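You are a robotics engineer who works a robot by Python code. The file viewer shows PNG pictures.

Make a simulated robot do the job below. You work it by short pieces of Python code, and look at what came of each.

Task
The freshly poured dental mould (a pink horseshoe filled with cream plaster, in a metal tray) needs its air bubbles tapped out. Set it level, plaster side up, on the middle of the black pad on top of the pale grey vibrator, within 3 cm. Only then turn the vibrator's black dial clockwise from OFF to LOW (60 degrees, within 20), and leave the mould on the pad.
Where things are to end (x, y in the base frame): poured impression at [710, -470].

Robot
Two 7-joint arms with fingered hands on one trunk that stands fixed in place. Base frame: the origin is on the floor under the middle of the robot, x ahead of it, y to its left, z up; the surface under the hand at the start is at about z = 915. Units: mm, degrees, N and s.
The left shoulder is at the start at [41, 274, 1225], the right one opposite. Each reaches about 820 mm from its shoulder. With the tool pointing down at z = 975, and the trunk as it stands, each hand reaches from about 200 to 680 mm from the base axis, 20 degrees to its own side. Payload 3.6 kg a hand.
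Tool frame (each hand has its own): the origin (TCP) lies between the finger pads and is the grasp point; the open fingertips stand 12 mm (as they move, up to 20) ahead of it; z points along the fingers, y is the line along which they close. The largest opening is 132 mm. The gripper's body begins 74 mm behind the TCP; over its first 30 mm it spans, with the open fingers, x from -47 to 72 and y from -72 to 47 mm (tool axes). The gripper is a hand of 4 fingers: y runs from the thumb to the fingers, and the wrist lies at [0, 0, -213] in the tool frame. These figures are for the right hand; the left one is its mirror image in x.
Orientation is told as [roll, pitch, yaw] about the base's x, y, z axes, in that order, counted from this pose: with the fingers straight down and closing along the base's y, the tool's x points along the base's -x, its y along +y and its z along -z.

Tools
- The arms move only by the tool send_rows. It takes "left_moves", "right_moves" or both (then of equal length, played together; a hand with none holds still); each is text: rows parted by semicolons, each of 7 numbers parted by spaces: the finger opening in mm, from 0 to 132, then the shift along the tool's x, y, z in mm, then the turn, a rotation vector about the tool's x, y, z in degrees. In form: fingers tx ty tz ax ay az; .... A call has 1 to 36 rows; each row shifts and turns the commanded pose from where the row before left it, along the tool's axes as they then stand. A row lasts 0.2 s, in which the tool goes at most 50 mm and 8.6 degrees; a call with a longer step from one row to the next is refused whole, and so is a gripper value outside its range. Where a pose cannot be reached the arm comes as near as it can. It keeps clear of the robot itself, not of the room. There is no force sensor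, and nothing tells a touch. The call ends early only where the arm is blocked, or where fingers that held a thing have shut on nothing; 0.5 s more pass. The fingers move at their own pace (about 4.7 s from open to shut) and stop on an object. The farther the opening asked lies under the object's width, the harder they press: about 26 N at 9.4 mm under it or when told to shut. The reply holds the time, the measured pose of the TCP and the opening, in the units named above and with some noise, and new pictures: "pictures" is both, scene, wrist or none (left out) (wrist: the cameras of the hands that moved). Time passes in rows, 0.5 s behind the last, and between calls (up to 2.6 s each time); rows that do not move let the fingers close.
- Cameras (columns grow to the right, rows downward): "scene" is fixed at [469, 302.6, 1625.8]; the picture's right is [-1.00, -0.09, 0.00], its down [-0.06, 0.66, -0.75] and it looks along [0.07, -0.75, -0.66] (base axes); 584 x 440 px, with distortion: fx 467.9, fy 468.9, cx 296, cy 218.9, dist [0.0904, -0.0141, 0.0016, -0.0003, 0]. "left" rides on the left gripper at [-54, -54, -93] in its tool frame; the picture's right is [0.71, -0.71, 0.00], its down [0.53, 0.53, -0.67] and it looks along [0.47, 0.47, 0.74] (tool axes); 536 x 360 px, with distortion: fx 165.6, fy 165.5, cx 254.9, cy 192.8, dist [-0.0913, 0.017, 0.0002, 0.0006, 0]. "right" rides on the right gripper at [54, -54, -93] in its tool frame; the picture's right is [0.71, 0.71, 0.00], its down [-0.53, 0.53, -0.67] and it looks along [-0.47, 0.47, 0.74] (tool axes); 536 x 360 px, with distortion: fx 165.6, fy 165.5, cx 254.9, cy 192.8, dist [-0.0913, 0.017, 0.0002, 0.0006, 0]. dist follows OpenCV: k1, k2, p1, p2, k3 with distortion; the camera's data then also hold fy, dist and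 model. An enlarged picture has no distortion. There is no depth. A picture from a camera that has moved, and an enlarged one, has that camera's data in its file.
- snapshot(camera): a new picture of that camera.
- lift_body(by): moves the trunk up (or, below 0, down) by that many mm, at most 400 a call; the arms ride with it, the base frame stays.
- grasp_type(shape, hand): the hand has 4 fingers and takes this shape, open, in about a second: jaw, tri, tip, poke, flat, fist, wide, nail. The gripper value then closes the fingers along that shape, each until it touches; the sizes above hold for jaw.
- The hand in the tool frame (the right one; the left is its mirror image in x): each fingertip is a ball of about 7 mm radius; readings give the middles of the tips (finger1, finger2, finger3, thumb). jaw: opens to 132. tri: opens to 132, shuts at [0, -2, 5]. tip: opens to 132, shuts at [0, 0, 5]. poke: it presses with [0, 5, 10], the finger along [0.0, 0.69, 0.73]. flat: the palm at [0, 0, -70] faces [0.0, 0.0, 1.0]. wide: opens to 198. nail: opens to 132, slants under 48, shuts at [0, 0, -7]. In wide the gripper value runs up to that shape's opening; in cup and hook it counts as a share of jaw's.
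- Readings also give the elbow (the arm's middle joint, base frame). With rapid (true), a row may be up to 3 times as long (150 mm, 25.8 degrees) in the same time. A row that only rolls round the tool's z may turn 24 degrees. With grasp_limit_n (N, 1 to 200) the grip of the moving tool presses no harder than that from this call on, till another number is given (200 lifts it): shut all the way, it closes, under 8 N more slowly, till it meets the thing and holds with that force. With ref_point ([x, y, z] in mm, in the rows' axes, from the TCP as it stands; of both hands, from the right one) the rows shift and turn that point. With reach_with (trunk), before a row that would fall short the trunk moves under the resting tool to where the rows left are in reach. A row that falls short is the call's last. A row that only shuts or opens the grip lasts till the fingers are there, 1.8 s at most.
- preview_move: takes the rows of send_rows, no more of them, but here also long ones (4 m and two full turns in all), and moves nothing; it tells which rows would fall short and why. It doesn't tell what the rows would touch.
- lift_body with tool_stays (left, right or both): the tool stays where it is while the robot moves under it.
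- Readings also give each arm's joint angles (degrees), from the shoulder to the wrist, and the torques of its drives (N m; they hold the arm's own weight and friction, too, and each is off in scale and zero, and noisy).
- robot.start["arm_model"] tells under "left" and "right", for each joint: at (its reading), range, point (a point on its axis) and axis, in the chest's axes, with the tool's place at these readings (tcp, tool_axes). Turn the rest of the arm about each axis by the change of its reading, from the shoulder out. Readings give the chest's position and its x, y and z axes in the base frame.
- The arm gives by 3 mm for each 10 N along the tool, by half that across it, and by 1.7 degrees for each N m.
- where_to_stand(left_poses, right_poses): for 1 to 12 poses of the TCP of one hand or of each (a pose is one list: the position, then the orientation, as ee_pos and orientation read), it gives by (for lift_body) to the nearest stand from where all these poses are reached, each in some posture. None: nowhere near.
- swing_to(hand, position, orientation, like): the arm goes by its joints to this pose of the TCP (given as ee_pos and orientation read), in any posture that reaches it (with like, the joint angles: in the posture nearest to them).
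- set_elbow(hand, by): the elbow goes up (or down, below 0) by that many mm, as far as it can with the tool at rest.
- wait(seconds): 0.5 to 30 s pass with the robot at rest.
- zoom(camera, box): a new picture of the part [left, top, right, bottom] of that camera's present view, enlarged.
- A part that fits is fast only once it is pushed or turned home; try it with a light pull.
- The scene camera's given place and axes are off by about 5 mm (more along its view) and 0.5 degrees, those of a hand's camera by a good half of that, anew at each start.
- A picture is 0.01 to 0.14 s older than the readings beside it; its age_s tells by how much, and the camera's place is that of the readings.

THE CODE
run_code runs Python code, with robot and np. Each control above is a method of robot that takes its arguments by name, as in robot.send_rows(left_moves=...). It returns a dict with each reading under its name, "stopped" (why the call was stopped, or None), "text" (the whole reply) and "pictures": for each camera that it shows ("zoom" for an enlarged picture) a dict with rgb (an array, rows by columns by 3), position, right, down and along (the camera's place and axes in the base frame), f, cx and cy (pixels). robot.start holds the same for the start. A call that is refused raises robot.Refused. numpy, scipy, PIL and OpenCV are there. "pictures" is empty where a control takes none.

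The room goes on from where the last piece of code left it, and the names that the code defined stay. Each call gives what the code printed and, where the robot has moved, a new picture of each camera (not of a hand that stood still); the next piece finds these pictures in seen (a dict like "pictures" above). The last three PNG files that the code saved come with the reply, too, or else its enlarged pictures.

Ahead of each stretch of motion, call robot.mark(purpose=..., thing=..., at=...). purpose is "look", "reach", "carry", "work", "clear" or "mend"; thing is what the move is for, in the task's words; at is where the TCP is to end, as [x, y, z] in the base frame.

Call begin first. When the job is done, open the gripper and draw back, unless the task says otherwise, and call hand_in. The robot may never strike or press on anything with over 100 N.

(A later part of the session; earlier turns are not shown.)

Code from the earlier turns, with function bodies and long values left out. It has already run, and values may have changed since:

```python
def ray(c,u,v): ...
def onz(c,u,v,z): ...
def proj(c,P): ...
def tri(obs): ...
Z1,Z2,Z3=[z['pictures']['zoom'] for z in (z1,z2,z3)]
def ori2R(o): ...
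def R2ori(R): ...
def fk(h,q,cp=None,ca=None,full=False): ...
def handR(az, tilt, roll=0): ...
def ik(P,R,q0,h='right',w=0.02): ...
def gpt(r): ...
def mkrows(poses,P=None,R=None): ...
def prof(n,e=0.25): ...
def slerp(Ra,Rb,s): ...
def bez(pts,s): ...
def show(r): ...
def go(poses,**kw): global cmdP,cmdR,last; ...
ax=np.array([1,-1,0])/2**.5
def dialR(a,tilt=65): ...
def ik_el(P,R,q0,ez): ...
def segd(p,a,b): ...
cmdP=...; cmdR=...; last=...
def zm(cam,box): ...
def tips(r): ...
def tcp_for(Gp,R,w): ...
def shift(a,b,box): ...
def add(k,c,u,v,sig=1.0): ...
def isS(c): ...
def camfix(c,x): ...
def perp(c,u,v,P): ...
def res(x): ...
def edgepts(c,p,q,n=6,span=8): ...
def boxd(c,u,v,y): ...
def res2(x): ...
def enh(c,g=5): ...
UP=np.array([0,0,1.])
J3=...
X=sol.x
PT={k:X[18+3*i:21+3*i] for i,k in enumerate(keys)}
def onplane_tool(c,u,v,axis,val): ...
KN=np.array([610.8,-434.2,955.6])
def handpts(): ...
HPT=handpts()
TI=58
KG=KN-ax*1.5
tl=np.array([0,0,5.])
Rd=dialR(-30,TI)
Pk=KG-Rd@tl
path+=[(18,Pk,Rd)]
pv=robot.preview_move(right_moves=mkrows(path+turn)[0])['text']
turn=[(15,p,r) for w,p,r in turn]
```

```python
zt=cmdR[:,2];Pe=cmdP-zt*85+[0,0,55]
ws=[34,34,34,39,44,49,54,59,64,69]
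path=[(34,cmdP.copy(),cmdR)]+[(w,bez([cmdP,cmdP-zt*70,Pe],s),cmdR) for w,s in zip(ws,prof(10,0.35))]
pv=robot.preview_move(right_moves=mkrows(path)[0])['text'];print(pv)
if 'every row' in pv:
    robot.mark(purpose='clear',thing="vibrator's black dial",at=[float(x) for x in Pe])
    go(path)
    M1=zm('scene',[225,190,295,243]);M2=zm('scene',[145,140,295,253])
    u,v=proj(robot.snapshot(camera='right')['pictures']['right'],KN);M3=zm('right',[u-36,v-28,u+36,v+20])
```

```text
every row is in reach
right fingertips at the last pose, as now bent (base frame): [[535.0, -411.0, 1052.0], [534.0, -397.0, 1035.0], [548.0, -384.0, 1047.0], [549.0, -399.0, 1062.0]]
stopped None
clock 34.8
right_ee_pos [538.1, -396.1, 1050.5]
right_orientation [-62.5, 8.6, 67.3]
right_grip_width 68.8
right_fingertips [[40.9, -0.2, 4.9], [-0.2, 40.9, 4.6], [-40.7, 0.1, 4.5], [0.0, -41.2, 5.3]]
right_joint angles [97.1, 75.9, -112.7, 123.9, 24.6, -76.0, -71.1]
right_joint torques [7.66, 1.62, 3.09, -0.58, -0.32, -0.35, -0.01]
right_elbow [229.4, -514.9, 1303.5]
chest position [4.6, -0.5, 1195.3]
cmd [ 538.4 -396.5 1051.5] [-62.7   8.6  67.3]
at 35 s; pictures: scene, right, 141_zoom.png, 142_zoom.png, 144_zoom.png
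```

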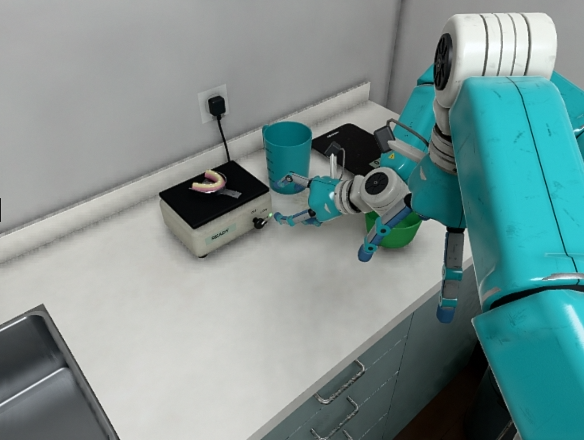

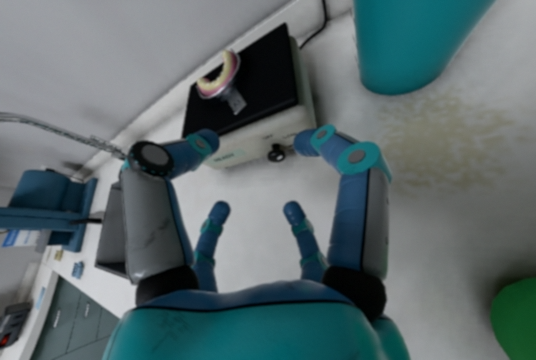

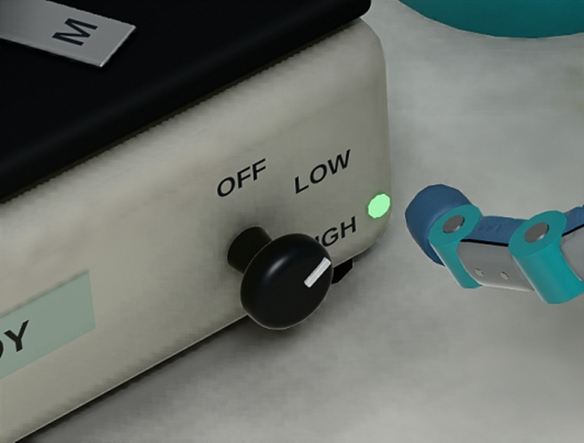

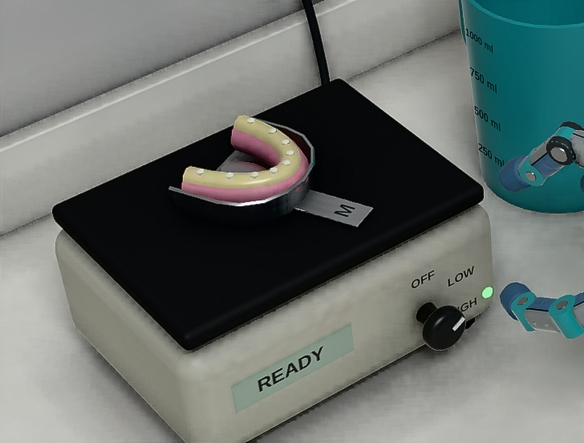

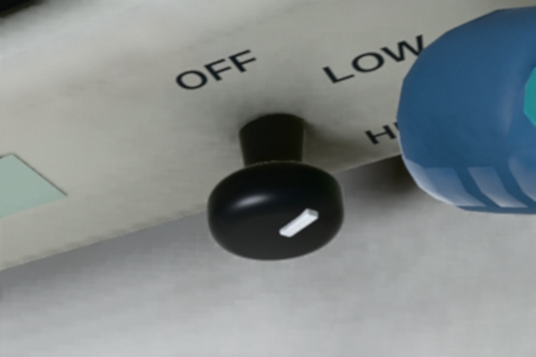

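```python
def onpl(c,u,v,P0,n):
    o,d=ray(camfix(c,X),u,v);return o+d*((P0-o)@n)/(d@n)
rt=np.cross(ax,UP)
for nm,c,a,b in [('before',Z3,(296,286),(295,259)),('scene',M1,(307,284),(329,262)),('wrist',M3,(285,233),(313,214))]:
    d=onpl(c,*b,PT['mark'],ax)-onpl(c,*a,PT['mark'],ax);print(nm,np.degrees(np.arctan2(d@rt,d[2])))
bs=np.array([onz(camfix(M2,X),*p,1041) for p in [(251,121),(273,130),(286,141),(290,152),(286,162),(273,169),(253,174),(229,174),(200,171)]])
print('mould centre',bs.mean(0),'handle',onz(camfix(M2,X),365,217,1018))
print('vibrator shift px',shift(Z3,M1,(205,140,355,205)),'mould shift px',shift(J3,M2,(165,110,375,230)))
```

```text
before 2.1193946608941188
scene 65.83802546662479
wrist 60.92041087271101
mould centre [ 708.5 -469.7 1041. ] handle [ 650.5 -449.4 1018. ]
vibrator shift px (np.float64(2.63), np.float64(0.93), 0.96) mould shift px (np.float64(1.12), np.float64(0.34), 0.991)
at 35 s; pictures: none, as the robot has not moved
```

Request:
hand_in()

```text
Handed in.
```

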